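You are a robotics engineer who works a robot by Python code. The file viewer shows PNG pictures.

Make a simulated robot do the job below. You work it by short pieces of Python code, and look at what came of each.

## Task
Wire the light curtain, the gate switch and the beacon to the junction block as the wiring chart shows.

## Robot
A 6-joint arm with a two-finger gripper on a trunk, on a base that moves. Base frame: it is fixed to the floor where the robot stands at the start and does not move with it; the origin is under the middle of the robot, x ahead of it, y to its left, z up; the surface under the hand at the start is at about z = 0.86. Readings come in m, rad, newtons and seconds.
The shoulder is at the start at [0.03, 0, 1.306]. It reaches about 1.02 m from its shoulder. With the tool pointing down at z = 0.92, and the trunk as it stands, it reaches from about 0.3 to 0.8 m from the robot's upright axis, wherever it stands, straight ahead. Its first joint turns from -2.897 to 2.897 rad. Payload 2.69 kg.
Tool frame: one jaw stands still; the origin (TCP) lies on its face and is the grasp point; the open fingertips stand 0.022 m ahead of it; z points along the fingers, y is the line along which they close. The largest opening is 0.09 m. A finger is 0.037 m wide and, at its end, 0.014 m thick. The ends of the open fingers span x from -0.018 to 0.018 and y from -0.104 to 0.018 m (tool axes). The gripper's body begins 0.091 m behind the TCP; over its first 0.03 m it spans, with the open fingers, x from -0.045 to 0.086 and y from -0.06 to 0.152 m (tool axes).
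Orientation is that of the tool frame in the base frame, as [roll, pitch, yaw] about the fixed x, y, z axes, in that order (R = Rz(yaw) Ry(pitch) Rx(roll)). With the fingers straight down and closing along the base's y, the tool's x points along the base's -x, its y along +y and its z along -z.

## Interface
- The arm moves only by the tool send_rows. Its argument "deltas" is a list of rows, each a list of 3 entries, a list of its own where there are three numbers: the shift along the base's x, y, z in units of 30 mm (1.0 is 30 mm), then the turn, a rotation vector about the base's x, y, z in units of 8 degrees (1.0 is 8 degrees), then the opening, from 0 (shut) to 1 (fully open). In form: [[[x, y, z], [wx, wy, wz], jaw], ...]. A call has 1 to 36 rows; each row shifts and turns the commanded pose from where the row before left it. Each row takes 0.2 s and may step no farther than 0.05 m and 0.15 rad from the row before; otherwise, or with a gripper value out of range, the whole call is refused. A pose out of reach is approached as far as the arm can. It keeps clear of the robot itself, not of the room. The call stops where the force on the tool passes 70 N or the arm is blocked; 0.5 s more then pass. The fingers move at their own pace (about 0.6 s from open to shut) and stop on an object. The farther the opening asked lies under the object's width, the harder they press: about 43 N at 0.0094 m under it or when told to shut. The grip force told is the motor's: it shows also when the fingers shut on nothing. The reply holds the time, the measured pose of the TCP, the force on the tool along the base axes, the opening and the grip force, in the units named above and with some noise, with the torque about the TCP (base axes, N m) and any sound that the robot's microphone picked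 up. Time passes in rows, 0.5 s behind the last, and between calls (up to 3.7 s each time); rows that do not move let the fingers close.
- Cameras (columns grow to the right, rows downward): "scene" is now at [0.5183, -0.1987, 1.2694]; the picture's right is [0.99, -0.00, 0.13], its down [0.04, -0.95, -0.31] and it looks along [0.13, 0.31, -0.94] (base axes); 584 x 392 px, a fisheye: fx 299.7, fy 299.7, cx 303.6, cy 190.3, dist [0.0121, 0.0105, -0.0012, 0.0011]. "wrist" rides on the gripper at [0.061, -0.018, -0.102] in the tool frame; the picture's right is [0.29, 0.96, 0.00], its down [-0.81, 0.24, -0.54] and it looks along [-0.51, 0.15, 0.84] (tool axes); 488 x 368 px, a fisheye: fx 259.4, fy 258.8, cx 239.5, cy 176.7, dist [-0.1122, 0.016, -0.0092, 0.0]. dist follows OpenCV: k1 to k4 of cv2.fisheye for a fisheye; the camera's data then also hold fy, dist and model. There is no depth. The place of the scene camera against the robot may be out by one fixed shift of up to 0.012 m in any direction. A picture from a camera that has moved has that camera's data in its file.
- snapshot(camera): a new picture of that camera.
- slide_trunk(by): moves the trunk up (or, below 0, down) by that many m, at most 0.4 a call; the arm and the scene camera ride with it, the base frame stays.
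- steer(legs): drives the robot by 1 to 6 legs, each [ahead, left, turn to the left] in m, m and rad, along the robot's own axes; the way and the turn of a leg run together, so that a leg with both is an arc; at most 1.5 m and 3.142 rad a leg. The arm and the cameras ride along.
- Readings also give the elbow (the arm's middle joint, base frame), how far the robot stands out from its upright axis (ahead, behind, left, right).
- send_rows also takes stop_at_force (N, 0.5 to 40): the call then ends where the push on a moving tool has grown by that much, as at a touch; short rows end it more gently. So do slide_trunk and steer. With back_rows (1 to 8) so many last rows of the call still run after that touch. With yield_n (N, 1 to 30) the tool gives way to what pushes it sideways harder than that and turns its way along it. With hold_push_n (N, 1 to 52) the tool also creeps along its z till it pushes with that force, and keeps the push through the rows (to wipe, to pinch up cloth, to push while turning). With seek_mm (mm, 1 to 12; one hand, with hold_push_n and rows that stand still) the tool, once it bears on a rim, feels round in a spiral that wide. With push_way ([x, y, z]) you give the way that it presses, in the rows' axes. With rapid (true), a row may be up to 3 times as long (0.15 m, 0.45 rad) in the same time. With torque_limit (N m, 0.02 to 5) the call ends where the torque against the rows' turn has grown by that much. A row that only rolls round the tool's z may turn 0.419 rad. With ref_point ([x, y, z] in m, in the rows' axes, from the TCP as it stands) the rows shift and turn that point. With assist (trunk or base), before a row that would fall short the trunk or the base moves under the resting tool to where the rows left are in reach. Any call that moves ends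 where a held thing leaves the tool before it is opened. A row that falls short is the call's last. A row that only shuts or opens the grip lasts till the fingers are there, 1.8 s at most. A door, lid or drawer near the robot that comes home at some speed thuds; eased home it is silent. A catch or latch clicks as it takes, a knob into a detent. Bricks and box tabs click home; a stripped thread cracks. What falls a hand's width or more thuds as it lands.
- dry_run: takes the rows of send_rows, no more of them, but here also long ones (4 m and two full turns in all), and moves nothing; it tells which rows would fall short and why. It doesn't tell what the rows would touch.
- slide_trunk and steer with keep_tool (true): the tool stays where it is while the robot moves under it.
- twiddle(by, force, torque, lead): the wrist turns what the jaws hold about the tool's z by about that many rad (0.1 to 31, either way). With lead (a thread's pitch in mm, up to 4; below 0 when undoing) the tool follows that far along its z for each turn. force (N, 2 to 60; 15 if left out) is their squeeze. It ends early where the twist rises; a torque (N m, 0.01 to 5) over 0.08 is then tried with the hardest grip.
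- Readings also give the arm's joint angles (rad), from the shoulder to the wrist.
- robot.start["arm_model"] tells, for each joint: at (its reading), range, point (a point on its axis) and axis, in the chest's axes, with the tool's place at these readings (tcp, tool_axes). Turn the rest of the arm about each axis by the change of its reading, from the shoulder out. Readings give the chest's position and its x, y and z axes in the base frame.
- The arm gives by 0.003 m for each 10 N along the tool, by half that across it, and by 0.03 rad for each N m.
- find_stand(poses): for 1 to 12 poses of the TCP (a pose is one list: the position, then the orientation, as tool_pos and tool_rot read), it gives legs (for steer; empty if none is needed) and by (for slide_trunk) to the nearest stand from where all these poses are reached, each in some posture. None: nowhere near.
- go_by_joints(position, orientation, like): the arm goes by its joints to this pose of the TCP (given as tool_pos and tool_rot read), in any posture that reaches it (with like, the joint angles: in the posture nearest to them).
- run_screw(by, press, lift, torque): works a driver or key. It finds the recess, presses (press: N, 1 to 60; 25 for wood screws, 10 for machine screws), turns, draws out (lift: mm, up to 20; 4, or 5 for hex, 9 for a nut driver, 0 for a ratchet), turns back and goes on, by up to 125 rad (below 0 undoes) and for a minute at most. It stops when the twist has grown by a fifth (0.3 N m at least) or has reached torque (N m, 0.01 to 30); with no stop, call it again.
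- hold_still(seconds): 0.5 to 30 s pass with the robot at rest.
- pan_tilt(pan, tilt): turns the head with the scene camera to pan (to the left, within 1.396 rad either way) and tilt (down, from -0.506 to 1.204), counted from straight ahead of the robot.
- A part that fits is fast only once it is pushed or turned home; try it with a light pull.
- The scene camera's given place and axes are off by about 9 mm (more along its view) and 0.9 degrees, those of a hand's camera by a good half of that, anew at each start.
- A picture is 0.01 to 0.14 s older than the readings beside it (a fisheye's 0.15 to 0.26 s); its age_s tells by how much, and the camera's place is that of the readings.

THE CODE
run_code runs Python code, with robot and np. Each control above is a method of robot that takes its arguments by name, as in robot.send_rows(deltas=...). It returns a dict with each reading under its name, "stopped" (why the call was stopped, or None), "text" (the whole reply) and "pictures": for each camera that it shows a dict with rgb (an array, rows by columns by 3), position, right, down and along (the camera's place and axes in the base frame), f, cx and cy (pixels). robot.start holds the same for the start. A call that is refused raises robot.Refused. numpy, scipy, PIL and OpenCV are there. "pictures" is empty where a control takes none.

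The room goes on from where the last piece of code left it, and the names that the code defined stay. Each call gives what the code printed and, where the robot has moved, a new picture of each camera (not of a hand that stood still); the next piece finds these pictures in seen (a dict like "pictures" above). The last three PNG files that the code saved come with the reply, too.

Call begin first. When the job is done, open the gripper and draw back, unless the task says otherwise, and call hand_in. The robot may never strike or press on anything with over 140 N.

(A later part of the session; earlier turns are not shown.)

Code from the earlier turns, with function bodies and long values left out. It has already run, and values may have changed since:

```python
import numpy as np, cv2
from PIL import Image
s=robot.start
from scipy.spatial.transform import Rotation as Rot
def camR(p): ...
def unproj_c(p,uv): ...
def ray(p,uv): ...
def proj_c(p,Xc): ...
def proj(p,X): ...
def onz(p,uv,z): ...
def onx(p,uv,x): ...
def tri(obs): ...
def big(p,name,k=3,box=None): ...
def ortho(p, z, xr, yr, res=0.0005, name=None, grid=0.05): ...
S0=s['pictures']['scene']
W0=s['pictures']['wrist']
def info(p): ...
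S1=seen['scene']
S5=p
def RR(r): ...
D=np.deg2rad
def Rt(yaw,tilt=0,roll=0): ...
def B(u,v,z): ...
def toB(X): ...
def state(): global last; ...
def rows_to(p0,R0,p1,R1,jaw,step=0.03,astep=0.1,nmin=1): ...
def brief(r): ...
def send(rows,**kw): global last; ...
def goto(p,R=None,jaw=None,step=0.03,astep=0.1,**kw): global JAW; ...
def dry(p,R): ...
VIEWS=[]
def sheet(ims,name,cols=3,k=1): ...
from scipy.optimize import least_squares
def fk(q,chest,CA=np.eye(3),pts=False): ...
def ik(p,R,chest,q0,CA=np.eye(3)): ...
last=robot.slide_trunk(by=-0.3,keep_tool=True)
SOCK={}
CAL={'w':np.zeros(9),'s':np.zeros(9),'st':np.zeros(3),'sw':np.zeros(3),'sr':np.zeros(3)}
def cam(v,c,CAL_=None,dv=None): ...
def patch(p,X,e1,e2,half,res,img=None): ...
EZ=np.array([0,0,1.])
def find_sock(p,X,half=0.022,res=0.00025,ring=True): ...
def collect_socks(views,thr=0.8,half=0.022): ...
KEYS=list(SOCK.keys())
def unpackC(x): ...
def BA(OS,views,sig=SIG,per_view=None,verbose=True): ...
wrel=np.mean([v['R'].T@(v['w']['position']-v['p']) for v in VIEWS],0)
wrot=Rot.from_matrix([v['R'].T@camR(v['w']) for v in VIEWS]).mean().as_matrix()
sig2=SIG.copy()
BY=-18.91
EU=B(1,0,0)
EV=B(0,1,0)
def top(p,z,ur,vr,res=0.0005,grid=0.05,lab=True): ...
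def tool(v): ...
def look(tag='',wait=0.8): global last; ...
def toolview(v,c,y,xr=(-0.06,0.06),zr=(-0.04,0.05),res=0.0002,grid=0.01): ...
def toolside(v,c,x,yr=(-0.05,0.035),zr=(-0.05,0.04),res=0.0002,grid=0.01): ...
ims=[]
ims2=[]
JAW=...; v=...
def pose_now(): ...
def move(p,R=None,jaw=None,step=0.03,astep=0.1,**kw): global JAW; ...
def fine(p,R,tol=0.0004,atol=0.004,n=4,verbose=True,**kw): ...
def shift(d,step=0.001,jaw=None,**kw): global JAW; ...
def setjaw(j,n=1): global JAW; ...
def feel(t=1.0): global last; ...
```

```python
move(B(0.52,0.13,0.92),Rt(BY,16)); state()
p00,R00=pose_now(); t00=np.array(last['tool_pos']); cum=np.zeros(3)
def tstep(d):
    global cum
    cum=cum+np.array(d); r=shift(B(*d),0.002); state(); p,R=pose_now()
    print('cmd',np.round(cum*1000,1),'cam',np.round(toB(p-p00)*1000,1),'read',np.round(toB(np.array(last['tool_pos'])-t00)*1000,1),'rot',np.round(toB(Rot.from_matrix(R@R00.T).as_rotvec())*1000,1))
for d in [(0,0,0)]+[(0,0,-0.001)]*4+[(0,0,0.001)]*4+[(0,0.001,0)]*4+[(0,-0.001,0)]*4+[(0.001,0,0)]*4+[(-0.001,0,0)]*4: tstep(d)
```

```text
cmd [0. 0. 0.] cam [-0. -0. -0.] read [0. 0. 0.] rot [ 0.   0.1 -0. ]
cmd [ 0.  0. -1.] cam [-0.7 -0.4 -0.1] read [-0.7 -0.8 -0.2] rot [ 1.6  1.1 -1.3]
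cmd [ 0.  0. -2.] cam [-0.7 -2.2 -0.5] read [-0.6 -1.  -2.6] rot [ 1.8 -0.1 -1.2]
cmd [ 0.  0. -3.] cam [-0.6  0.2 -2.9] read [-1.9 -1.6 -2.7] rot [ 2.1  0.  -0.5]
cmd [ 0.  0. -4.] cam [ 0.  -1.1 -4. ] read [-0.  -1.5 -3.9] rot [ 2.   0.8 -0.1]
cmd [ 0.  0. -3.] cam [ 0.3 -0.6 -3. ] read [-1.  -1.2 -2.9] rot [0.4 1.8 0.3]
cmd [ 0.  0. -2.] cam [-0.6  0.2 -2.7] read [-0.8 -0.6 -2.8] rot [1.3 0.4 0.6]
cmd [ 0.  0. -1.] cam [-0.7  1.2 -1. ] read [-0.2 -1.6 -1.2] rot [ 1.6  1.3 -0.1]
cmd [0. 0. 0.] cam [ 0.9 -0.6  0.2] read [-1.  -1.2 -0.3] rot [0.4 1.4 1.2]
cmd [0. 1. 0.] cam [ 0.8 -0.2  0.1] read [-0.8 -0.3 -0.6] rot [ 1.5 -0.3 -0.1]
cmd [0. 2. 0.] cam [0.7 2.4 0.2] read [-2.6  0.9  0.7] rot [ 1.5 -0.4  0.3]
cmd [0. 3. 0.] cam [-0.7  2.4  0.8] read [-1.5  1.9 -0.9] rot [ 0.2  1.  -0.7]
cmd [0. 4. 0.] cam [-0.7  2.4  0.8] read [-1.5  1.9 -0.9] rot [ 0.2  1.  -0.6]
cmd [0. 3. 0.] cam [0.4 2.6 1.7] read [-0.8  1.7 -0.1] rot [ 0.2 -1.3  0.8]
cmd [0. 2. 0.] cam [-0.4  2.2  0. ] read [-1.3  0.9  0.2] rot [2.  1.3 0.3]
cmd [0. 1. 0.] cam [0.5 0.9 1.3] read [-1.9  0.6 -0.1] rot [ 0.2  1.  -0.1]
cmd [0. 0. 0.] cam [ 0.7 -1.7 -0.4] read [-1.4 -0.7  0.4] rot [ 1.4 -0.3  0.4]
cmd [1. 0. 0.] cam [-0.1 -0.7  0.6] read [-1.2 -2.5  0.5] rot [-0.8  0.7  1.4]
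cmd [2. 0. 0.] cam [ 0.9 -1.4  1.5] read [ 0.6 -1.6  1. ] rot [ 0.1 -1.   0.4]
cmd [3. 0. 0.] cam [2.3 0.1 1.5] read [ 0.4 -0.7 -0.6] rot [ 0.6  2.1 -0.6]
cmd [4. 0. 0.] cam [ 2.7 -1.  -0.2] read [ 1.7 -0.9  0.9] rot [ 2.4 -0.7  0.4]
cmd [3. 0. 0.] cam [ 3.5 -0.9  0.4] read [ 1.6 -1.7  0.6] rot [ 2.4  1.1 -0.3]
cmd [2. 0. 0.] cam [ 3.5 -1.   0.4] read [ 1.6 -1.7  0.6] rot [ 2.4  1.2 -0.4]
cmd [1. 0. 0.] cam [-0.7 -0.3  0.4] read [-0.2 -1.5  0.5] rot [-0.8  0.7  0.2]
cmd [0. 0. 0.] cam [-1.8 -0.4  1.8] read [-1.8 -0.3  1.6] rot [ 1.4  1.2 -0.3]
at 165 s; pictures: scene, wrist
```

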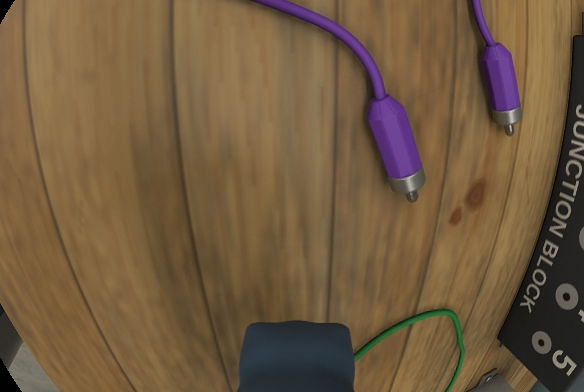

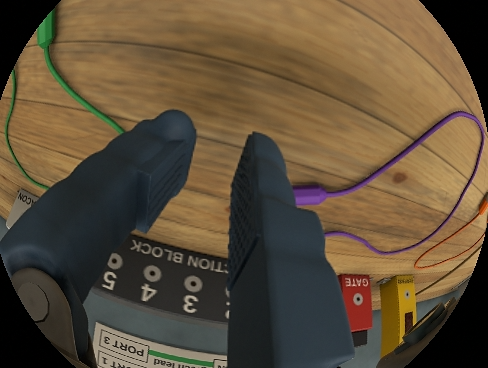

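```python
def tabimg(p,c,half=0.035,res=0.0002):
    g=patch(p,c,-EV,-EU,half,res).astype(np.float32).mean(2); return g
def ecc(a,b):
    a=cv2.GaussianBlur(a,(0,0),2); b=cv2.GaussianBlur(b,(0,0),2)
    W=np.eye(2,3,dtype=np.float32); cc,W=cv2.findTransformECC(a,b,W,cv2.MOTION_TRANSLATION,(3,100,1e-5),None,1); return W[:,2],cc
v0=look('t'); c=B(0.575,0.19,0.864); ref=tabimg(cam(v0,'s'),c); cum=np.zeros(3)
for d in [(0,0.001,0)]*4+[(0,-0.001,0)]*4+[(0.001,0,0)]*4+[(-0.001,0,0)]*4:
    cum=cum+np.array(d); shift(B(*d),0.002); v=look('t'); VIEWS.pop()
    t1,cc=ecc(ref,tabimg(cam(v,'s'),c))           # residual with given pose
    pf=dict(cam(v0,'s'),rgb=v['s']['rgb']); t2,cc2=ecc(ref,tabimg(pf,c))  # apparent motion
    print('cmd',np.round(cum[:2]*1000,1),'cam',np.round(toB(v['tp']-v0['tp'])*1000,1),'read',np.round(toB(v['p']-v0['p'])*1000,1),'image motion (u,v)',np.round(t2[::-1]*0.2,2),'resid',np.round(t1[::-1]*0.2,2))
```

```text
cmd [0. 1.] cam [ 1.  -0.3 -1.7] read [-1.  -1.1 -2.1] image motion (u,v) [-0.38  0.62] resid [ 0.2  -0.15]
cmd [0. 2.] cam [-0.   2.9 -2.5] read [ 0.4  1.7 -1.3] image motion (u,v) [-0.83  2.27] resid [0.05 0.13]
cmd [0. 3.] cam [ 0.1  3.8 -2.7] read [-1.   1.  -2.5] image motion (u,v) [-1.06  3.65] resid [-0.04  0.18]
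cmd [0. 4.] cam [ 1.9  3.  -1.3] read [ 0.2  3.2 -1.2] image motion (u,v) [0.37 3.62] resid [ 0.07 -0.05]
cmd [0. 3.] cam [ 1.9  3.  -1.3] read [ 0.2  3.2 -1.2] image motion (u,v) [0.18 3.93] resid [-0.01  0.29]
cmd [0. 2.] cam [ 1.   0.8 -1.2] read [ 0.2  2.1 -1.6] image motion (u,v) [-0.02  2.1 ] resid [-0.07  0.2 ]
cmd [0. 1.] cam [ 1.6  0.4 -2. ] read [ 0.3 -0.6 -2. ] image motion (u,v) [-0.21  1.33] resid [-0.07  0.12]
cmd [0. 0.] cam [ 1.6  0.3 -0.5] read [ 0.5 -1.3 -0.9] image motion (u,v) [0.21 0.2 ] resid [-0.04 -0.  ]
cmd [1. 0.] cam [ 3.7 -0.  -1.4] read [ 3.5 -0.1 -2.3] image motion (u,v) [ 1.84 -0.3 ] resid [-0.02 -0.05]
cmd [2. 0.] cam [ 3.7 -0.  -1.4] read [ 3.5 -0.1 -2.3] image motion (u,v) [ 1.84 -0.3 ] resid [-0.   -0.04]
cmd [3. 0.] cam [ 5.4 -0.1 -1.5] read [ 4.5  0.6 -2. ] image motion (u,v) [ 2.68 -0.01] resid [0.03 0.06]
cmd [4. 0.] cam [ 4.6  0.4 -0.3] read [ 4.2 -0.2 -1.3] image motion (u,v) [ 4.09 -0.08] resid [-0.03  0.04]
cmd [3. 0.] cam [ 4.5 -1.1 -1. ] read [ 4.2 -1.2 -1.9] image motion (u,v) [ 3.68 -0.58] resid [-0.05  0.04]
cmd [2. 0.] cam [ 4.5 -0.5 -1.2] read [ 2.9 -1.  -1.2] image motion (u,v) [ 2.48 -0.31] resid [ 0.03 -0.01]
cmd [1. 0.] cam [ 1.7 -1.2 -0.3] read [ 1.8 -1.7 -0.6] image motion (u,v) [ 1.33 -0.29] resid [ 0.03 -0.06]
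cmd [0. 0.] cam [ 1.2 -1.8 -0.8] read [ 0.8 -2.7 -1.9] image motion (u,v) [ 0.14 -1.06] resid [ 0.07 -0.1 ]
at 186 s; pictures: scene, wrist
```

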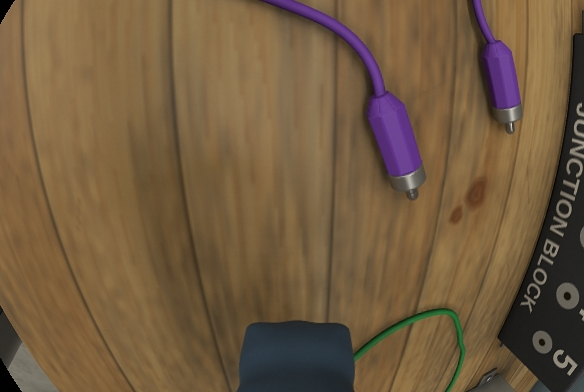

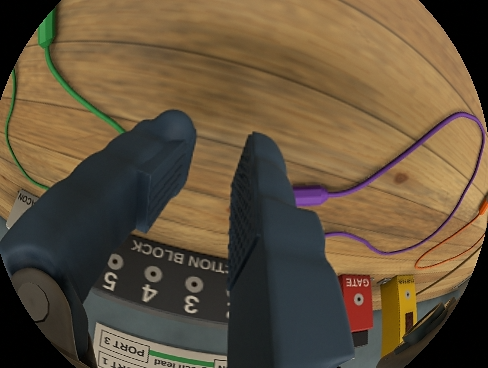

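```python
v0=look('t'); c=B(0.575,0.19,0.864); ref=tabimg(cam(v0,'s'),c); cw=B(0.63,0.29,0.862); cw2=B(0.60,0.02,0.862); refw=tabimg(cam(v0,'w'),cw,0.04); cum=np.zeros(3)
TT=[v0]
for d in [(0,0.001,0)]*3+[(0.001,0,0)]*3+[(0,0,0.001)]*3:
    cum=cum+np.array(d); shift(B(*d),0.002); v=look('t'); VIEWS.pop(); TT.append(v)
    t1,cc=ecc(ref,tabimg(cam(v,'s'),c)); t2,cc2=ecc(refw,tabimg(cam(v,'w'),cw,0.04))
    print('cmd',np.round(cum*1000,1),'w',np.round(toB(v['w']['position']-v0['w']['position'])*1000,1),'s',np.round(toB(v['s']['position']-v0['s']['position'])*1000,1),'read',np.round(toB(v['p']-v0['p'])*1000,1),'res s',np.round(t1[::-1]*0.2,2),'res w',np.round(t2[::-1]*0.2,2),'drot',np.round(Rot.from_matrix(camR(v['w'])@camR(v0['w']).T).as_rotvec()*1000,1),np.round(Rot.from_matrix(camR(v['s'])@camR(v0['s']).T).as_rotvec()*1000,1))
# scene-to-wrist offset in the survey (same head angles)
for v in VIEWS[:15]: print(np.round(v['tR'].T@(v['s']['position']-v['w']['position'])*1000,1),np.round(v['tR'].T@(v['s']['position']-v['p'])*1000,1),np.round(Rot.from_matrix(v['tR'].T@camR(v['s'])).as_rotvec()*1000,1))
```

```text
cmd [0. 1. 0.] w [ 1.1  2.4 -1.4] s [-0.   1.7 -0.2] read [-0.9  4.  -1.4] res s [-0.12  0.14] res w [ 1.42 -0.09] drot [-1.1  1.4  0.5] [-0.   0.   0.1]
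cmd [0. 2. 0.] w [ 0.9  3.9 -0.3] s [-0.1  2.8  0.5] read [-0.3  3.5  1.9] res s [-0.06  0.25] res w [-0.08 -3.15] drot [ 0.5 -0.1 -0.2] [ 0. -0.  0.]
cmd [0. 3. 0.] w [ 0.9  3.9 -0.3] s [-0.1  2.8  0.6] read [-0.3  3.5  1.9] res s [-0.12  0.28] res w [-0.06 -3.14] drot [ 0.4 -0.2 -0.1] [-0.  -0.   0.1]
cmd [1. 3. 0.] w [0.3 3.8 0.5] s [0.7 3.5 0.3] read [-0.2  3.9  1. ] res s [-0.07  0.31] res w [ 0.17 -3.46] drot [-0.4 -0.4  1.3] [0. 0. 0.]
cmd [2. 3. 0.] w [1.3 5.3 0.2] s [1.7 3.7 0.1] read [0.5 4.6 0.6] res s [-0.13  0.32] res w [ 1.13 -3.03] drot [-0.8  1.9 -0.4] [-0. -0.  0.]
cmd [3. 3. 0.] w [2.2 4.9 0.2] s [2.6 4.2 0.6] read [2.7 5.1 0.4] res s [-0.19  0.3 ] res w [ 0.59 -2.58] drot [ 1.   0.3 -1.1] [ 0.  -0.1  0. ]
cmd [3. 3. 1.] w [1.6 3.8 1. ] s [2.5 3.4 1.3] read [2.3 4.  1.2] res s [-0.09  0.25] res w [ 1.77 -0.65] drot [-2.2  0.9 -1. ] [-0. -0.  0.]
cmd [3. 3. 2.] w [3.3 4.6 2.1] s [2.5 3.6 2.1] read [1.1 4.7 3.8] res s [-0.08  0.27] res w [-0.12 -1.86] drot [-0.2  2.2 -1.8] [ 0. -0.  0.]
cmd [3. 3. 3.] w [2.7 4.4 1.7] s [2.4 3.8 2.9] read [2.1 4.9 3.8] res s [-0.11  0.3 ] res w [ 1.95 -0.94] drot [-1.8  0.9  0.4] [0. 0. 0.]
[-94.2 133.5  49.1] [-34.8 115.4 -53.5] [-471.8    1.3 3105.5]
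[-95.5 133.2  48.2] [-34.6 115.1 -52. ] [  472.6    -1.9 -3104.8]
[-95.4 132.3  49.2] [-34.2 114.5 -53. ] [-472.7    1.9 3105.4]
[-94.8 134.2  49.3] [-34.3 115.7 -52.7] [-470.3    3.1 3105.5]
[-94.7 134.2  49.3] [-34.3 115.8 -52.8] [-470.4    3.1 3105.5]
[-95.6 132.1  48.2] [-35.2 116.2 -52.5] [  471.1     0.  -3104.9]
[-94.9 133.7  48.7] [-35.4 115.8 -54.3] [-471.8    2.7 3105.9]
[-94.8 133.9  49. ] [-33.6 114.6 -53.2] [-473.1    3.2 3105.4]
[-95.4 132.3  48.5] [-35.8 114.8 -53.9] [  471.     -2.4 -3104.8]
[-95.8 133.3  49.1] [-34.  116.8 -52.9] [-474.5    1.5 3105.5]
[-95.1 133.3  48.6] [-33.8 115.3 -53.4] [-471.5    2.4 3105.6]
[-95.3 132.8  49.2] [-34.9 115.2 -54.7] [  474.7    -1.5 -3105.4]
[-94.7 132.6  48.6] [-33.9 114.8 -53.3] [  474.     -2.3 -3105.1]
[-94.4 132.7  49. ] [-34.3 115.8 -52.5] [  471.     -4.5 -3105.8]
[-94.3 133.2  48.7] [-33.4 115.5 -52.6] [-472.7    3.4 3104.7]
at 198 s; pictures: scene, wrist
```

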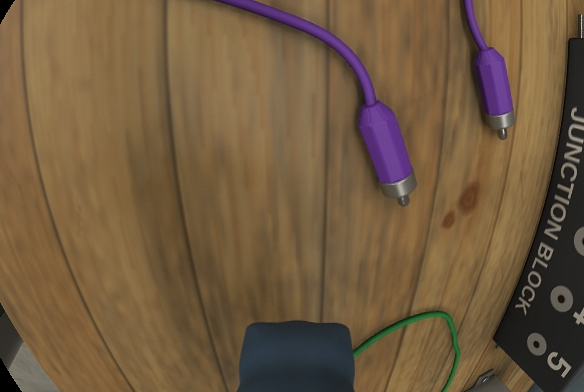

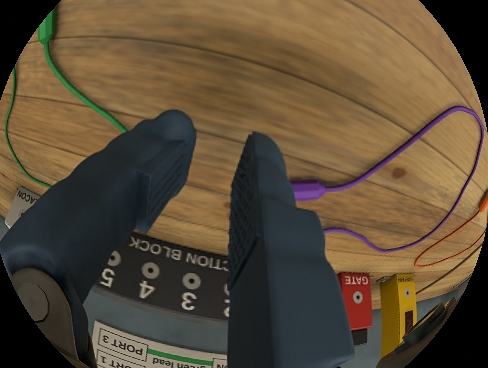

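```python
EX=[]
for pp,pt in ((S0,(-0.134,-0.318)),(S1,(-0.134,-0.45)),(S5,(0.799,0.002))):
    vv=dict(s=pp,w=W0,p=np.array(s['tool_pos']),R=RR(s),pt=pt); vv['tp'],vv['tR']=tool(vv); EX.append(vv)
ALLV=[v for i,v in enumerate(VIEWS) if i!=1]+TT+EX
def headT(h,pt):
    Rp=Rot.from_rotvec([0,pt[0],0]).as_matrix(); Rq=Rot.from_rotvec([pt[1],0,0]).as_matrix()
    t=h[0:3]+Rp@(np.array([0,0,h[3]])+Rq@h[4:7]); R=Rp@Rq@Rot.from_rotvec(h[7:10]).as_matrix()@np.diag([-1.,-1,1])
    Rm=Rot.from_rotvec(h[13:16]).as_matrix()
    return t,Rm@R
def fh(h):
    res=[]
    for v in ALLV:
        t,R=headT(h,v['pt']); Rtool=camR(v['s'])@R.T; ptool=v['s']['position']-h[10:13]-Rtool@t
        res+= [(ptool-v['p'])/0.0007,(v['w']['position']-ptool-Rtool@wrel)/0.0007,Rot.from_matrix(Rtool@v['R'].T).as_rotvec()/0.0012,Rot.from_matrix(Rtool@v['tR'].T).as_rotvec()/0.0012]
    return np.r_[np.concatenate(res),h[13:16]/0.01,h[4]/0.02]
o=least_squares(fh,np.r_[0,0.11,-0.17,0,0,0,0.11,np.zeros(9)],x_scale='jac'); HEAD=o.x
print(HEAD, np.sqrt((o.fun**2).mean())); print(np.round(o.fun[:-4].reshape(-1,12).std(0),2),np.round(o.fun[:-4].reshape(-1,12).mean(0),2))
```

```text
[ 0.0001  0.0897 -0.1627  0.0003  0.0001  0.0254  0.1141  0.0004  0.0008  0.0001  0.0004 -0.0002  0.     -0.0005 -0.001  -0.0002] 0.8581858363412662
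[0.82 0.93 1.02 0.77 0.93 0.76 0.61 0.99 0.76 0.86 0.77 0.91] [-0.14  0.05  0.11 -0.14  0.05  0.11  0.24 -0.26 -0.08 -0.05  0.08  0.08]
at 198 s; pictures: none, as the robot has not moved
```

```python
def tool(v):
    t,R=headT(HEAD,v['pt']); Rtool=camR(v['s'])@R.T; return v['s']['position']-HEAD[10:13]-Rtool@t,Rtool
for v in VIEWS+TT+EX: v['tp'],v['tR']=tool(v)
wrel=np.mean([v['tR'].T@(v['w']['position']-v['tp']) for v in ALLV],0); wrot=Rot.from_matrix([v['tR'].T@camR(v['w']) for v in ALLV]).mean().as_matrix()
def cam(v,c,CAL_=None,dv=None):
    C=CAL_ or CAL
    p=v[c]; x=C[c]
    if c=='s': R0=camR(p); p0=p['position']
    else: R0=v['tR']@wrot; p0=v['tp']+v['tR']@wrel
    R=R0@Rot.from_rotvec(x[:3]).as_matrix(); pos=p0+R0@x[3:6]
    if c=='s':
        pos=pos+v['tR']@C['st']+C['sw']; R=Rot.from_rotvec(v['tR']@C['sr']).as_matrix()@R
    if dv is not None:
        dR=Rot.from_rotvec(dv[:3]).as_matrix(); R=dR@R; pos=v['p']+dR@(pos-v['p'])+dv[3:6]
    return dict(rgb=p['rgb'],position=pos,right=R[:,0],down=R[:,1],along=R[:,2],f=p['f']*(1+x[6]),fy=p['fy']*(1+x[6]),cx=p['cx']+x[7],cy=p['cy']+x[8],dist=p['dist'])
OS,ims=collect_socks([(i,v) for i,v in enumerate(VIEWS) if i not in(0,1)],thr=0.85,half=0.012); print(len(OS))
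C4,P4,_=BA(OS,VIEWS,sig2)
sig3=sig2.copy(); sig3[18:27]=1e-5
C5,P5,_=BA(OS,VIEWS,sig3)
sig4=sig2.copy(); sig4[18:21]=1e-5; sig4[24:27]=1e-5; sig4[21:24]=0.01
C6,P6,_=BA(OS,VIEWS,sig4)
```

```text
209
rms 0.08892094747561854 max 0.3199230031208913
w [-0.0014  0.0008 -0.0013  0.0013 -0.0038  0.0085 -0.      0.4075  0.1388]
s [-0.0091 -0.0067  0.0021 -0.0045 -0.0059 -0.0085  0.     -0.0319 -0.0994]
st [ 0.0006 -0.0004 -0.0001]
sw [ 0.0092  0.0011 -0.0005]
sr [-0.0008  0.0008 -0.0004]
cur [0.8593 0.2545 0.9051] [0.7305 0.5192 0.9051]
gate [0.8139 0.122  0.9051] [0.7304 0.3792 0.9051]
p1 [ 0.767  -0.0152  0.9051] [0.7305 0.2342 0.9051]
p2 [ 0.7508 -0.0625  0.9051] [0.7305 0.1842 0.9051]
p3 [ 0.7347 -0.1098  0.9051] [0.7306 0.1342 0.9051]
p4 [ 0.7184 -0.1571  0.9051] [0.7305 0.0842 0.9051]
p5 [ 0.7022 -0.2043  0.9051] [0.7305 0.0343 0.9051]
bea [ 0.647  -0.3652  0.9051] [ 0.7305 -0.1358  0.9051]
rms 0.8279754291069925 max 4.9328927320356115
w [ 0.012   0.0058  0.0021 -0.001  -0.002   0.0044  0.      0.2908  0.9875]
s [-0.0112 -0.0008  0.0033 -0.0051 -0.0076 -0.0072 -0.     -0.2809 -0.1707]
st [-0.  0.  0.]
sw [0. 0. 0.]
sr [ 0.  0. -0.]
cur [0.8534 0.2538 0.9051] [0.7251 0.5166 0.9051]
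gate [0.8077 0.1216 0.9052] [0.7247 0.3768 0.9052]
p1 [ 0.762  -0.0163  0.9042] [0.7261 0.2315 0.9042]
p2 [ 0.7447 -0.0634  0.9051] [0.725  0.1813 0.9051]
p3 [ 0.7282 -0.1105  0.9053] [0.7247 0.1315 0.9053]
p4 [ 0.7117 -0.1577  0.9055] [0.7244 0.0814 0.9055]
p5 [ 0.6953 -0.2049  0.9057] [0.7242 0.0315 0.9057]
bea [ 0.6401 -0.365   0.9063] [ 0.7238 -0.1379  0.9063]
rms 0.09494467066886743 max 0.31434137127462236
w [-0.0013  0.0008 -0.0013  0.0014 -0.0038  0.0085 -0.      0.4044  0.1319]
s [-0.0084 -0.0079  0.0017 -0.005  -0.0056 -0.0086  0.     -0.0902 -0.1036]
st [ 0. -0. -0.]
sw [ 0.009   0.0011 -0.0006]
sr [-0.  0.  0.]
cur [0.8593 0.2545 0.905 ] [0.7305 0.5192 0.905 ]
gate [0.8139 0.122  0.9051] [0.7304 0.3792 0.9051]
p1 [ 0.767  -0.0152  0.905 ] [0.7306 0.2343 0.905 ]
p2 [ 0.7508 -0.0625  0.9051] [0.7305 0.1842 0.9051]
p3 [ 0.7347 -0.1098  0.905 ] [0.7306 0.1342 0.905 ]
p4 [ 0.7184 -0.157   0.9051] [0.7305 0.0843 0.9051]
p5 [ 0.7021 -0.2043  0.9052] [0.7304 0.0343 0.9052]
bea [ 0.6471 -0.3652  0.9051] [ 0.7305 -0.1358  0.9051]
at 198 s; pictures: none, as the robot has not moved
```

```python
CAL.update(C4)
for k,X in zip(KEYS,P4): SOCK[k]=X
def pose_now():
    sc=robot.snapshot(camera='scene')['pictures']['scene']; return tool(dict(s=sc,pt=last['head pan, tilt']))
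def head(p,t):
    global last
    last=robot.pan_tilt(pan=p,tilt=t); return last
def look(tag='',wait=0.8):
    global last
    last=st=robot.hold_still(seconds=wait)
    w=robot.snapshot(camera='wrist')['pictures']['wrist']; sc=robot.snapshot(camera='scene')['pictures']['scene']
    v=dict(tag=tag,w=w,s=sc,p=np.array(st['tool_pos']),R=RR(st),pt=st['head pan, tilt'],q=st['joint angles'],r=st)
    v['tp'],v['tR']=tool(v)
    VIEWS.append(v); return v
va=look('plug')
move(B(0.60,0.15,0.93),Rt(BY,16)); vb=look('plug')
ims=[top(cam(v,'s'),0.8665,(0.555,0.595),(0.16,0.22),0.0001,0.005) for v in (va,vb)]+[top(cam(v,'s'),0.8665,(0.62,0.66),(0.19,0.25),0.0001,0.005) for v in (va,vb)]
sheet(ims,'a.png',2,1.3)
```

```text
at 201 s; pictures: scene, wrist, a.png
```

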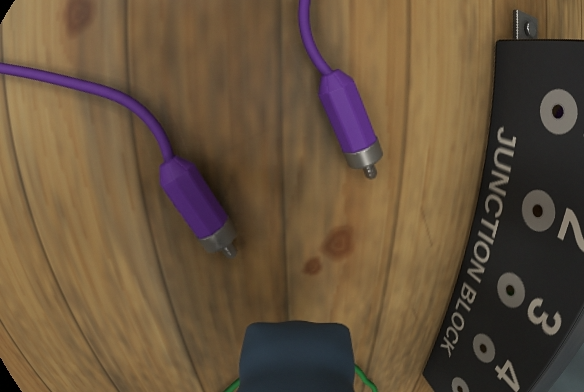

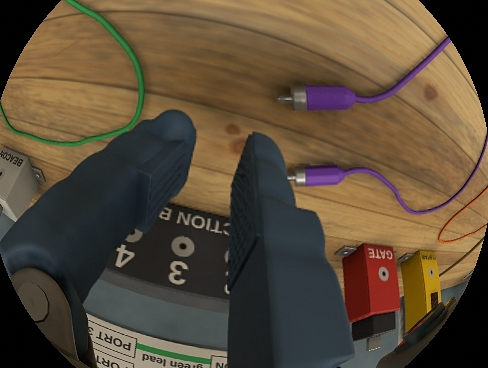

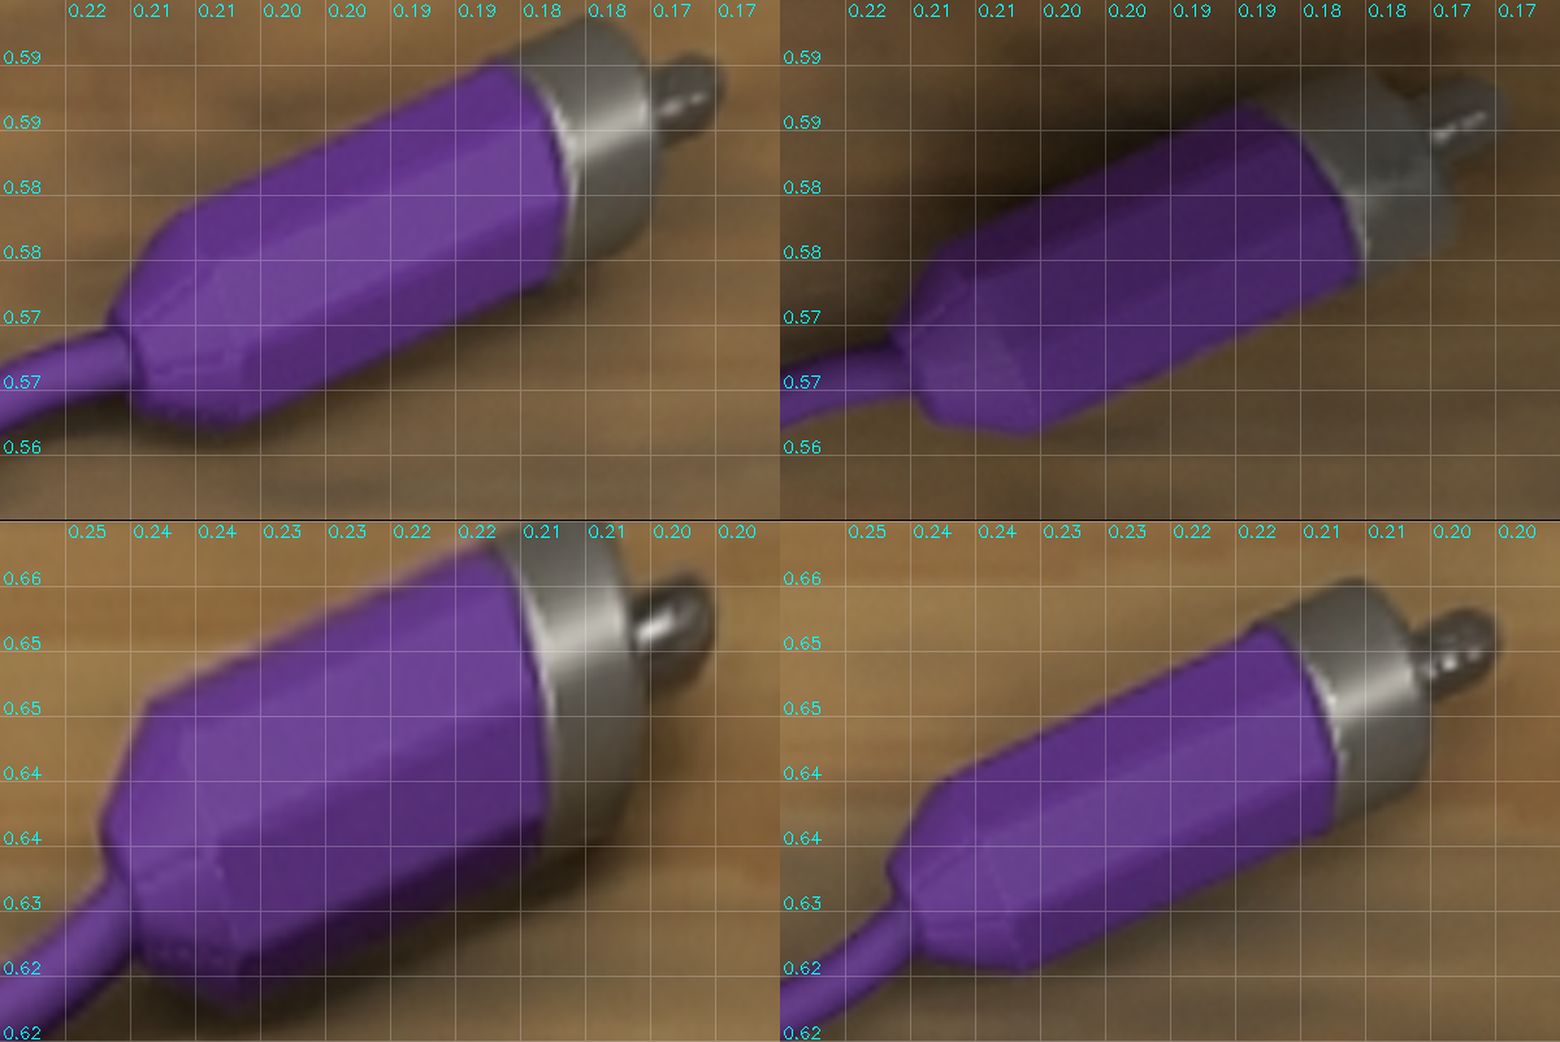

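```python
from scipy.optimize import minimize
def axes(d):
    d=d/np.linalg.norm(d); a=np.cross([0,0,1.],d); a/=np.linalg.norm(a); return d,a,np.cross(d,a)
DIM=dict(pin=0.009,rp=0.002,col=0.007,rc=0.007,body=0.034,rb=0.007,end=0.040,re=0.004)
def ringpts(C,d,s_,r,n=24,ph=0):
    d,a,b=axes(d); t=np.arange(n)*2*np.pi/n+ph
    return C+d*s_+r*(np.cos(t)[:,None]*a+np.sin(t)[:,None]*b)
def parts(C,d,M=None):
    M=M or DIM; k=1/np.cos(np.pi/8)
    pin=np.vstack([ringpts(C,d,0,M['rp'])]+[ringpts(C,d,M['pin']-M['rp']*(1-np.sin(a)),M['rp']*np.cos(a)) for a in np.linspace(0,1.5,5)])
    col=np.vstack([ringpts(C,d,0,M['rc']),ringpts(C,d,-M['col'],M['rc'])])
    body=np.vstack([ringpts(C,d,-M['col'],M['rb']*k,8,np.pi/8),ringpts(C,d,-M['body'],M['rb']*k,8,np.pi/8),ringpts(C,d,-M['end'],M['re']*k,8,np.pi/8)])
    return pin,col,body
def crop_ov(p,C,d,half=45,k=6,center=None,extra=None,gamma=0.8,draw=True):
    c=proj(p,C-0.012*d if center is None else center)[0]; x0,y0=int(c[0])-half,int(c[1])-half
    im=Image.fromarray((255*(p['rgb']/255.)**gamma).astype(np.uint8)).crop((x0,y0,x0+2*half,y0+2*half)).resize((2*half*k,2*half*k),Image.BICUBIC); im=np.array(im)
    f=lambda P:((proj(p,P)-[x0,y0]+0.5)*k-0.5)
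    if draw:
        for P,colr in zip(parts(C,d),[(255,0,0),(0,255,255),(255,255,0)]):
            h=cv2.convexHull((f(P)*16).astype(np.int32)); cv2.polylines(im,[h],True,colr,1,cv2.LINE_AA,4)
    if extra is not None:
        for P in extra: cv2.polylines(im,[(f(P)*16).astype(np.int32)],True,(0,255,0),1,cv2.LINE_AA,4)
    return im
def colmask(rgb,col):
    I=rgb.astype(np.float32)+2; R,G,Bl=I[...,0],I[...,1],I[...,2]; S=R+G+Bl
    if col=='purple': m=((Bl-G)/S+0.03)/0.14
    if col=='green': m=((G-R)/S+0.02)/0.2
    if col=='orange': m=((R-G)/S-0.17)/0.13
    return np.clip(m,0,1)
def rend(p,C,d,box,M=None,k=4):
    x0,y0,w,h=box; pin,col,body=parts(C,d,M); im=np.zeros((h*k,w*k),np.uint8)
    f=lambda P:cv2.convexHull((((proj(p,P)-[x0,y0]+0.5)*k-0.5)*16).astype(np.int32))
    cv2.fillConvexPoly(im,f(body),255,cv2.LINE_AA,4)
    M=M or DIM
    if (p['position']-(C-d*M['col']))@d>0: cv2.fillConvexPoly(im,f(col),0,cv2.LINE_AA,4)
    return cv2.resize(im,(w,h),interpolation=cv2.INTER_AREA).astype(np.float32)/255
def dirv(yaw,pitch=0): 
    return np.cos(D(pitch))*(np.cos(D(yaw))*EU+np.sin(D(yaw))*EV)+np.sin(D(pitch))*EZ
def fit_lying(cams,col,u,v,yaw,z=0.867,freez=False):
    dat=[]
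    for p in cams:
        uv=proj(p,np.vstack(parts(B(u,v,z),dirv(yaw)))); x0,y0=np.maximum(uv.min(0)-12,0).astype(int); x1,y1=np.minimum(uv.max(0)+12,p['rgb'].shape[1::-1]).astype(int)
        dat.append((p,(x0,y0,x1-x0,y1-y0),cv2.GaussianBlur(colmask(p['rgb'],col)[y0:y1,x0:x1],(0,0),1)))
    def f(x):
        C=B(u+x[0]*1e-3,v+x[1]*1e-3,z+(x[3]*1e-3 if freez else 0)); d=dirv(yaw+x[2]*2,x[4]*2 if freez else 0)
        return sum(((cv2.GaussianBlur(rend(p,C,d,b),(0,0),1)-m)**2).sum() for p,b,m in dat)
    n=5 if freez else 3; x=np.zeros(n)
    for sc in (3,1):
        x=minimize(f,x,method='Nelder-Mead',options=dict(initial_simplex=np.vstack([x,x+sc*np.eye(n)]),xatol=0.02,fatol=0.05)).x
    C=B(u+x[0]*1e-3,v+x[1]*1e-3,z+(x[3]*1e-3 if freez else 0)); yw=yaw+x[2]*2; pt=x[4]*2 if freez else 0
    print('collar',toB(C),'yaw',round(yw,1),'pitch',round(pt,1),'cost',round(f(x),1)); return C,yw,pt
cs=[cam(vb,'s'),cam(va,'s'),cam(VIEWS[19],'s'),cam(VIEWS[11],'w')]
CA_,yA,pA=fit_lying(cs,'purple',0.647,0.203,-66.6,freez=True)
CB_,yB,pB=fit_lying(cs,'purple',0.584,0.173,-66.6,freez=True)
sheet([crop_ov(p,CA_,dirv(yA,pA),65,3) for p in cs]+[crop_ov(p,CB_,dirv(yB,pB),65,3) for p in cs],'a.png',4)
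```

```text
collar [0.6459 0.2047 0.8684] yaw -64.5 pitch -0.3 cost 468.4
collar [0.5834 0.175  0.8682] yaw -64.3 pitch -0.1 cost 490.3
at 201 s; pictures: a.png
```

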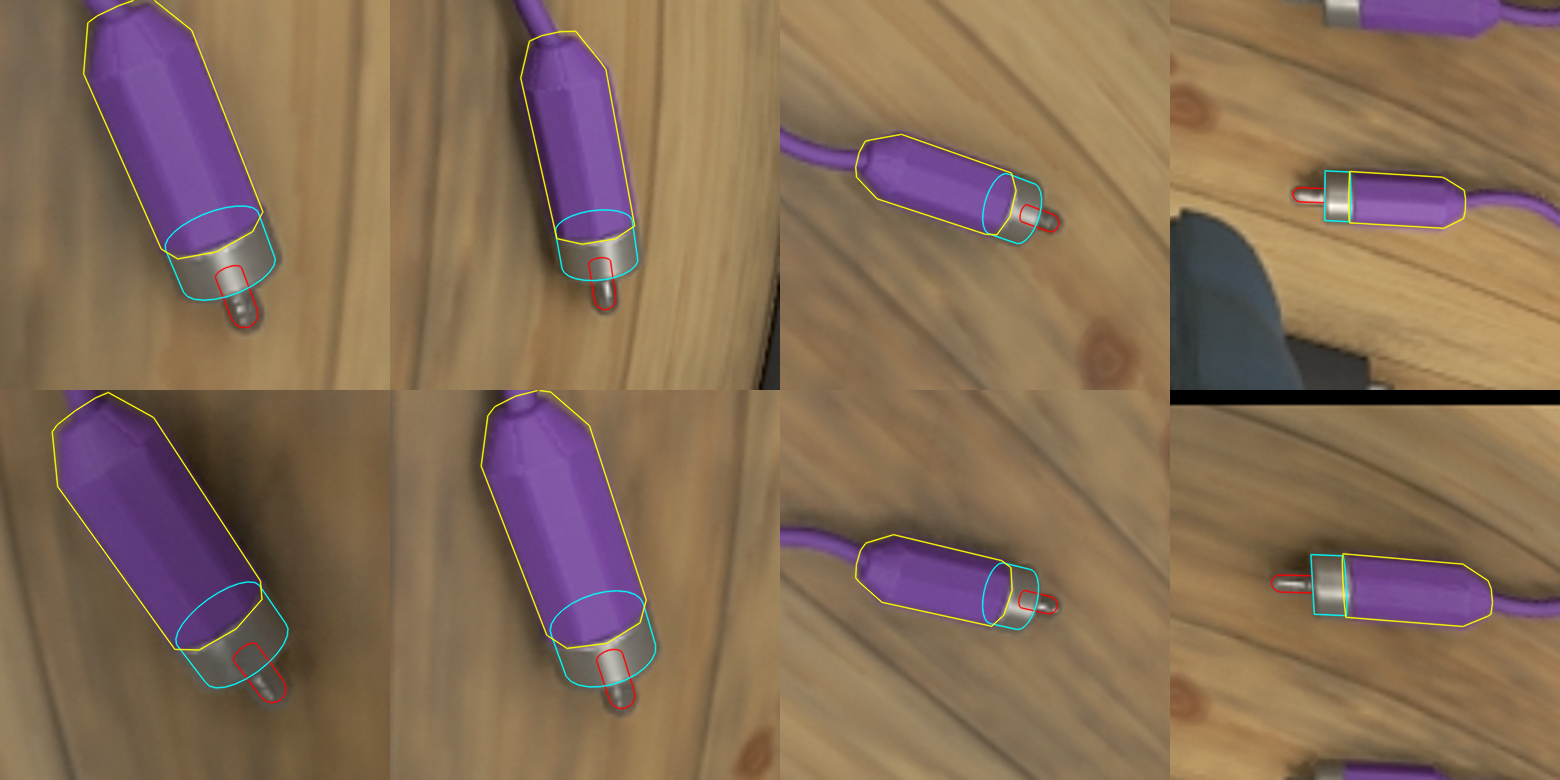

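```python
DIM.update(rb=0.0072,rc=0.0072,pin=0.0098,rp=0.0023)
P0=np.array([0.50,-0.02,1.05]); move(P0,Rt(0,0)); SUP=[]
def sup():
    r=state(); p,R=pose_now(); a=r['robot x, y, heading'][2]; n=np.array([np.cos(a),np.sin(a),0])
    d=r['stands out'][0]-(p[:2]-np.array(r['robot x, y, heading'][:2]))@n[:2]; SUP.append((R.T@n,d,r['head pan, tilt'])); print('dir(tool)',np.round(R.T@n,2),'ext',round(d,4),r['head pan, tilt'])
for yaw,lean in ((0,0),(-30,0),(-30,25),(-60,25),(-60,0),(-90,0),(-90,20),(-90,35),(-120,25),(-120,0),(-150,0),(-150,25)):
    R=Rot.from_euler('y',-lean,degrees=True).as_matrix()@Rt(yaw,0)
    t=dry(P0,R)
    if 'every row' not in t: print(yaw,lean,t); continue
    move(P0,R); sup()
    if (yaw,lean) in((0,0),(-90,35)):
        for pt in((-0.5,0.35),(0,-0.4),(0,0.35)): head(*pt); sup()
move(P0,Rt(-60,0))
```

```text
dir(tool) [-1.  0. -0.] ext 0.0458 [0.0, 0.353]
dir(tool) [-1.  0. -0.] ext 0.0815 [-0.499, 0.353]
dir(tool) [-1.  0. -0.] ext 0.0458 [0.0, -0.401]
dir(tool) [-1.  0. -0.] ext 0.0458 [0.0, 0.351]
dir(tool) [-0.86  0.5  -0.01] ext 0.0934 [0.0, 0.351]
dir(tool) [-0.78  0.45  0.43] ext 0.05 [0.0, 0.351]
dir(tool) [-0.45  0.79  0.42] ext 0.0717 [0.0, 0.351]
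dir(tool) [-0.5   0.87  0.  ] ext 0.1157 [0.0, 0.351]
dir(tool) [-0.  1. -0.] ext 0.1187 [0.0, 0.351]
dir(tool) [0.   0.94 0.34] ext 0.0782 [0.0, 0.351]
dir(tool) [0.   0.82 0.58] ext 0.0515 [0.0, 0.351]
dir(tool) [0.   0.82 0.58] ext 0.0516 [-0.501, 0.351]
dir(tool) [0.   0.82 0.58] ext 0.0839 [-0.002, -0.398]
dir(tool) [0.   0.82 0.58] ext 0.0516 [-0.002, 0.351]
dir(tool) [0.45 0.78 0.42] ext 0.0697 [-0.002, 0.351]
dir(tool) [0.5  0.87 0.  ] ext 0.1236 [-0.002, 0.351]
dir(tool) [ 0.87  0.5  -0.01] ext 0.0991 [-0.002, 0.351]
dir(tool) [0.79 0.45 0.43] ext 0.0441 [-0.002, 0.351]
at 240 s; pictures: scene, wrist
```

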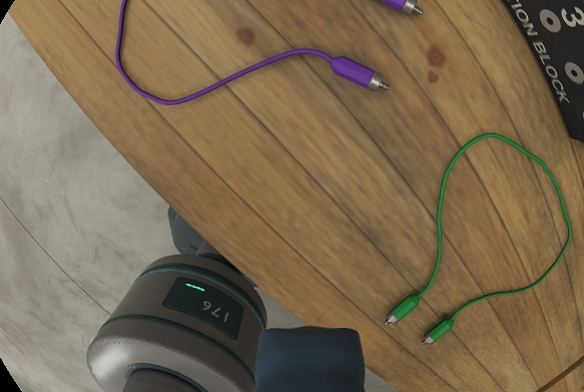

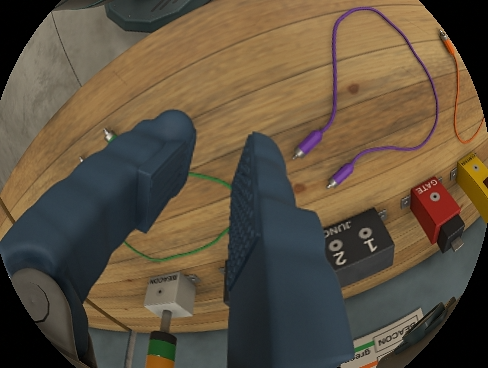

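```python
def via(p,R,**kw):
    t=dry(p,R)
    if 'every row' not in t: raise Exception(t)
    return move(p,R,**kw)
def grasp_pose(C,yaw,tilt,back,flip=False,clear=0.0025):
    R=Rt(BY+yaw+(180 if flip else 0),tilt); d=dirv(yaw)
    p=C-d*back+R[:,1]*(DIM['rb']+clear); p[2]=0.8825+ (0.0029*tilt/16)
    return p,R
pg,Rg=grasp_pose(CA_,yA,0,0.021,flip=True)
via(B(0.55,0.2,1.05),Rt(10,0),jaw=0.27)
via(B(0.56,0.22,1.0),Rg)
via(pg+[0,0,0.035],Rg); fine(pg+[0,0,0.02],Rg)
v=look('pre'); print(v['q'],v['r']['stands out'])
sheet([crop_ov(cam(v,c),CA_,dirv(yA),90,4) for c in 'sw'],'a.png',2)
```

```text
fine 3 err mm [ 1.28  0.08 -0.22] mrad [4.2 6.2 4.5]
[-0.007, 0.679, 0.0, 1.422, -0.003, 1.03, -1.672] [0.725, 0.27, 0.27, 0.27]
at 254 s; pictures: scene, wrist, a.png
```

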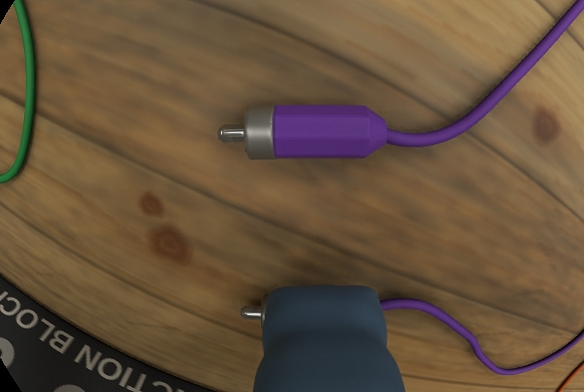

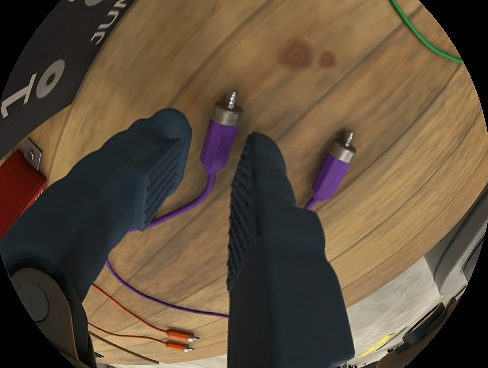

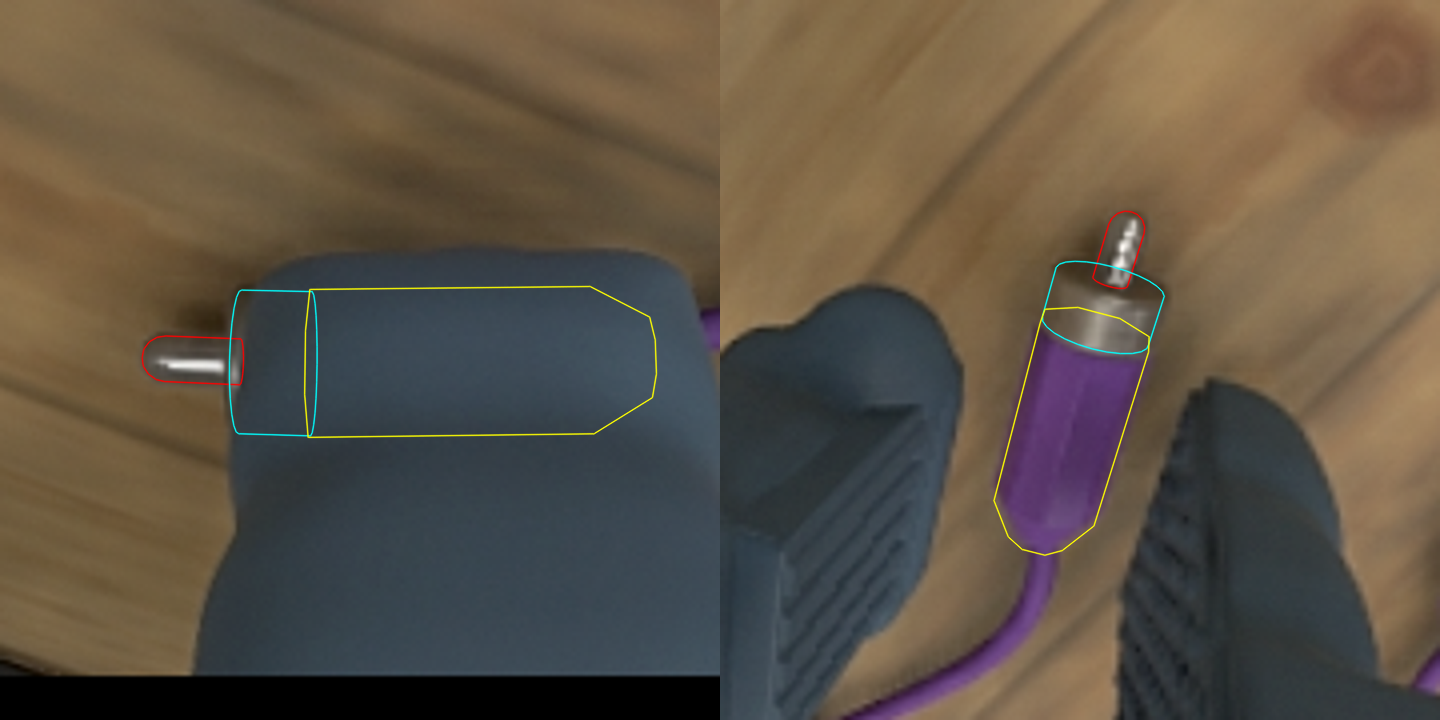

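```python
def fine(p,R=None,tol=0.0004,atol=0.014,n=4,verbose=True,ref=np.zeros(3),gain=0.85,**kw):
    # p: target for the tool-frame point ref
    for i in range(n+1):
        state(); p0,R0=pose_now(); e=np.array(p)-(p0+R0@ref); a=np.zeros(3) if R is None else Rot.from_matrix(R@R0.T).as_rotvec()
        rot=np.linalg.norm(a)>atol
        if (np.linalg.norm(e)<tol and not rot) or i==n: break
        if rot: r=send(rows_to(p0,R0,np.array(p)-R@ref,R,JAW,0.004,0.03),**kw)
        else: r=shift(e*(1 if np.linalg.norm(e)>0.003 else gain),0.004,**kw)
        if r['stopped']: break
    if verbose: print('fine',i,'err mm',np.round(toB(e)*1000,2),'mrad',np.round(toB(a)*1000,1))
    return e
fine(pg+[0,0,0.003],Rg,stop_at_force=5)
r=shift([0,0,-0.005],0.0005,stop_at_force=3); p,R=feel()
print('plug in tool',R.T@(CA_-0.021*dirv(yA)-p))
gap=-(R.T@(CA_-0.021*dirv(yA)-p))[1]-DIM['rb']
shift(-Rg[:,1]*(gap-0.0003),0.001); p,R=feel(); print('plug in tool',R.T@(CA_-0.021*dirv(yA)-p))
for j in (0.19,0.13,0.0):
    setjaw(j); feel(0.5)
v=look('grip'); sheet([crop_ov(cam(v,c),CA_,dirv(yA),90,4) for c in 'sw'],'a.png',2)
```

```text
fine 4 err mm [0.24 0.37 0.19] mrad [2.1 7.1 4.7]
STOPPED: stopped in row 10: the force on the tool changed by as much as was asked; the commanded pose now lies on the row's line, as far along as the tool got
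  B [0.628  0.2189 0.8821] F(uvz) [ 0.7 -0.2  1.2] T [-0.01, -0.01, 0.02] w 0.0246 ff 0.1
plug in tool [-0.0006 -0.01    0.0138]
  B [0.6306 0.2199 0.8821] F(uvz) [0.8 0.2 1.3] T [-0.01, -0.03, -0.01] w 0.0246 ff 0.1
plug in tool [-0.0009 -0.0072  0.0138]
  B [0.6306 0.2198 0.8821] F(uvz) [0.2 0.5 1.4] T [0.06, 0.02, 0.0] w 0.0173 ff 0.2
  B [0.6306 0.2198 0.8822] F(uvz) [0.3 0.3 2.1] T [-0.01, -0.02, 0.02] w 0.0127 ff 6.1
  B [0.6306 0.2198 0.8821] F(uvz) [ 0.2 -0.   1.2] T [0.02, 0.0, 0.0] w 0.0119 ff 36.0
at 270 s; pictures: scene, wrist, a.png
```

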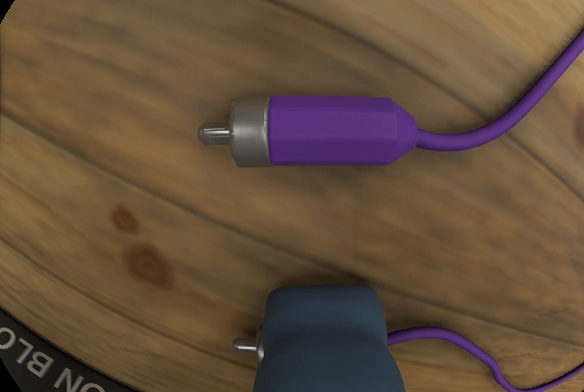

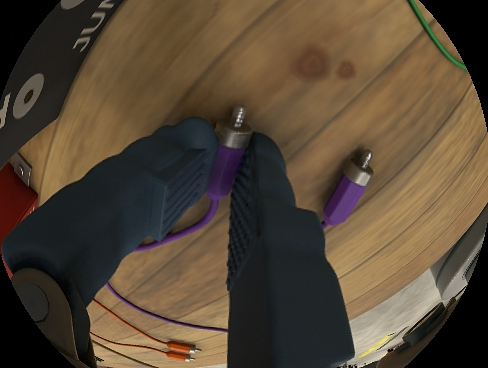

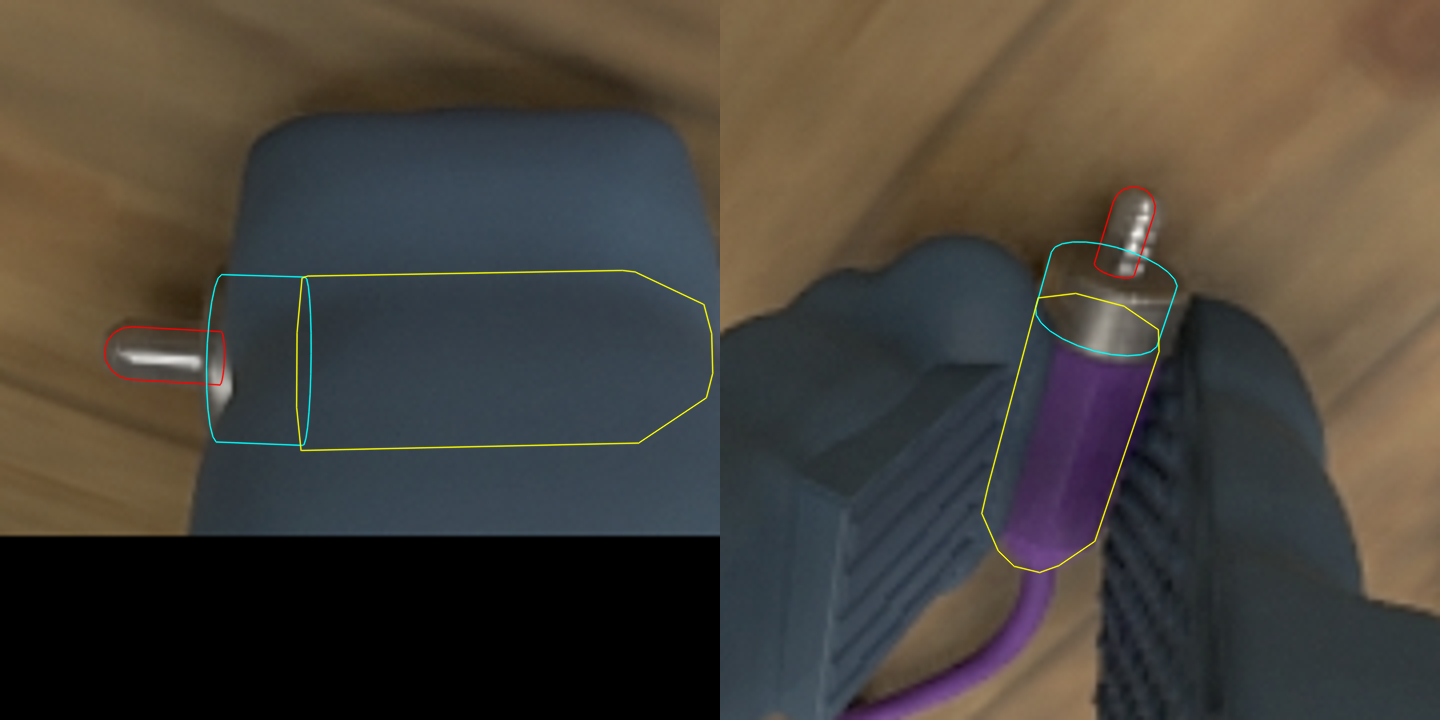

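```python
shift([0,0,0.012],0.003); p,R=feel()
v=look('lift'); a=crop_ov(cam(v,'w'),CA_+(v['tp']-VIEWS[-2]['tp']),dirv(yA),90,3)
via(B(0.60,0.25,1.0),Rt(BY+140,0),step=0.015,astep=0.06); print(brief(last))
via(B(0.58,0.44,1.02),Rt(BY+178,0),step=0.015,astep=0.06); print(brief(last))
head(0,0.0); v=look('lift'); head(0,0.35)
sheet([a,np.array(Image.fromarray(v['s']['rgb']).resize((876,588)))],'a.png',2)
```

```text
B [0.6301 0.2201 0.8946] F(uvz) [ 0.1  0.3 -0.3] T [0.0, -0.02, -0.03] w 0.0119 ff 35.7
t=275.4 pos=[0.6502, 0.0429, 1.0006] rot=[-3.141, 0.001, -1.028] F=[0.1, 0.0, 0.6] T=[0.01, 0.03, 0.0] w=0.0119 ff=35.7 stop=None
t=279.3 pos=[0.69, 0.2262, 1.0209] rot=[-3.14, 0.007, -0.363] F=[0.0, 0.2, 0.2] T=[0.01, 0.01, 0.01] w=0.0117 ff=35.2 stop=None
at 283 s; pictures: scene, wrist, a.png
```

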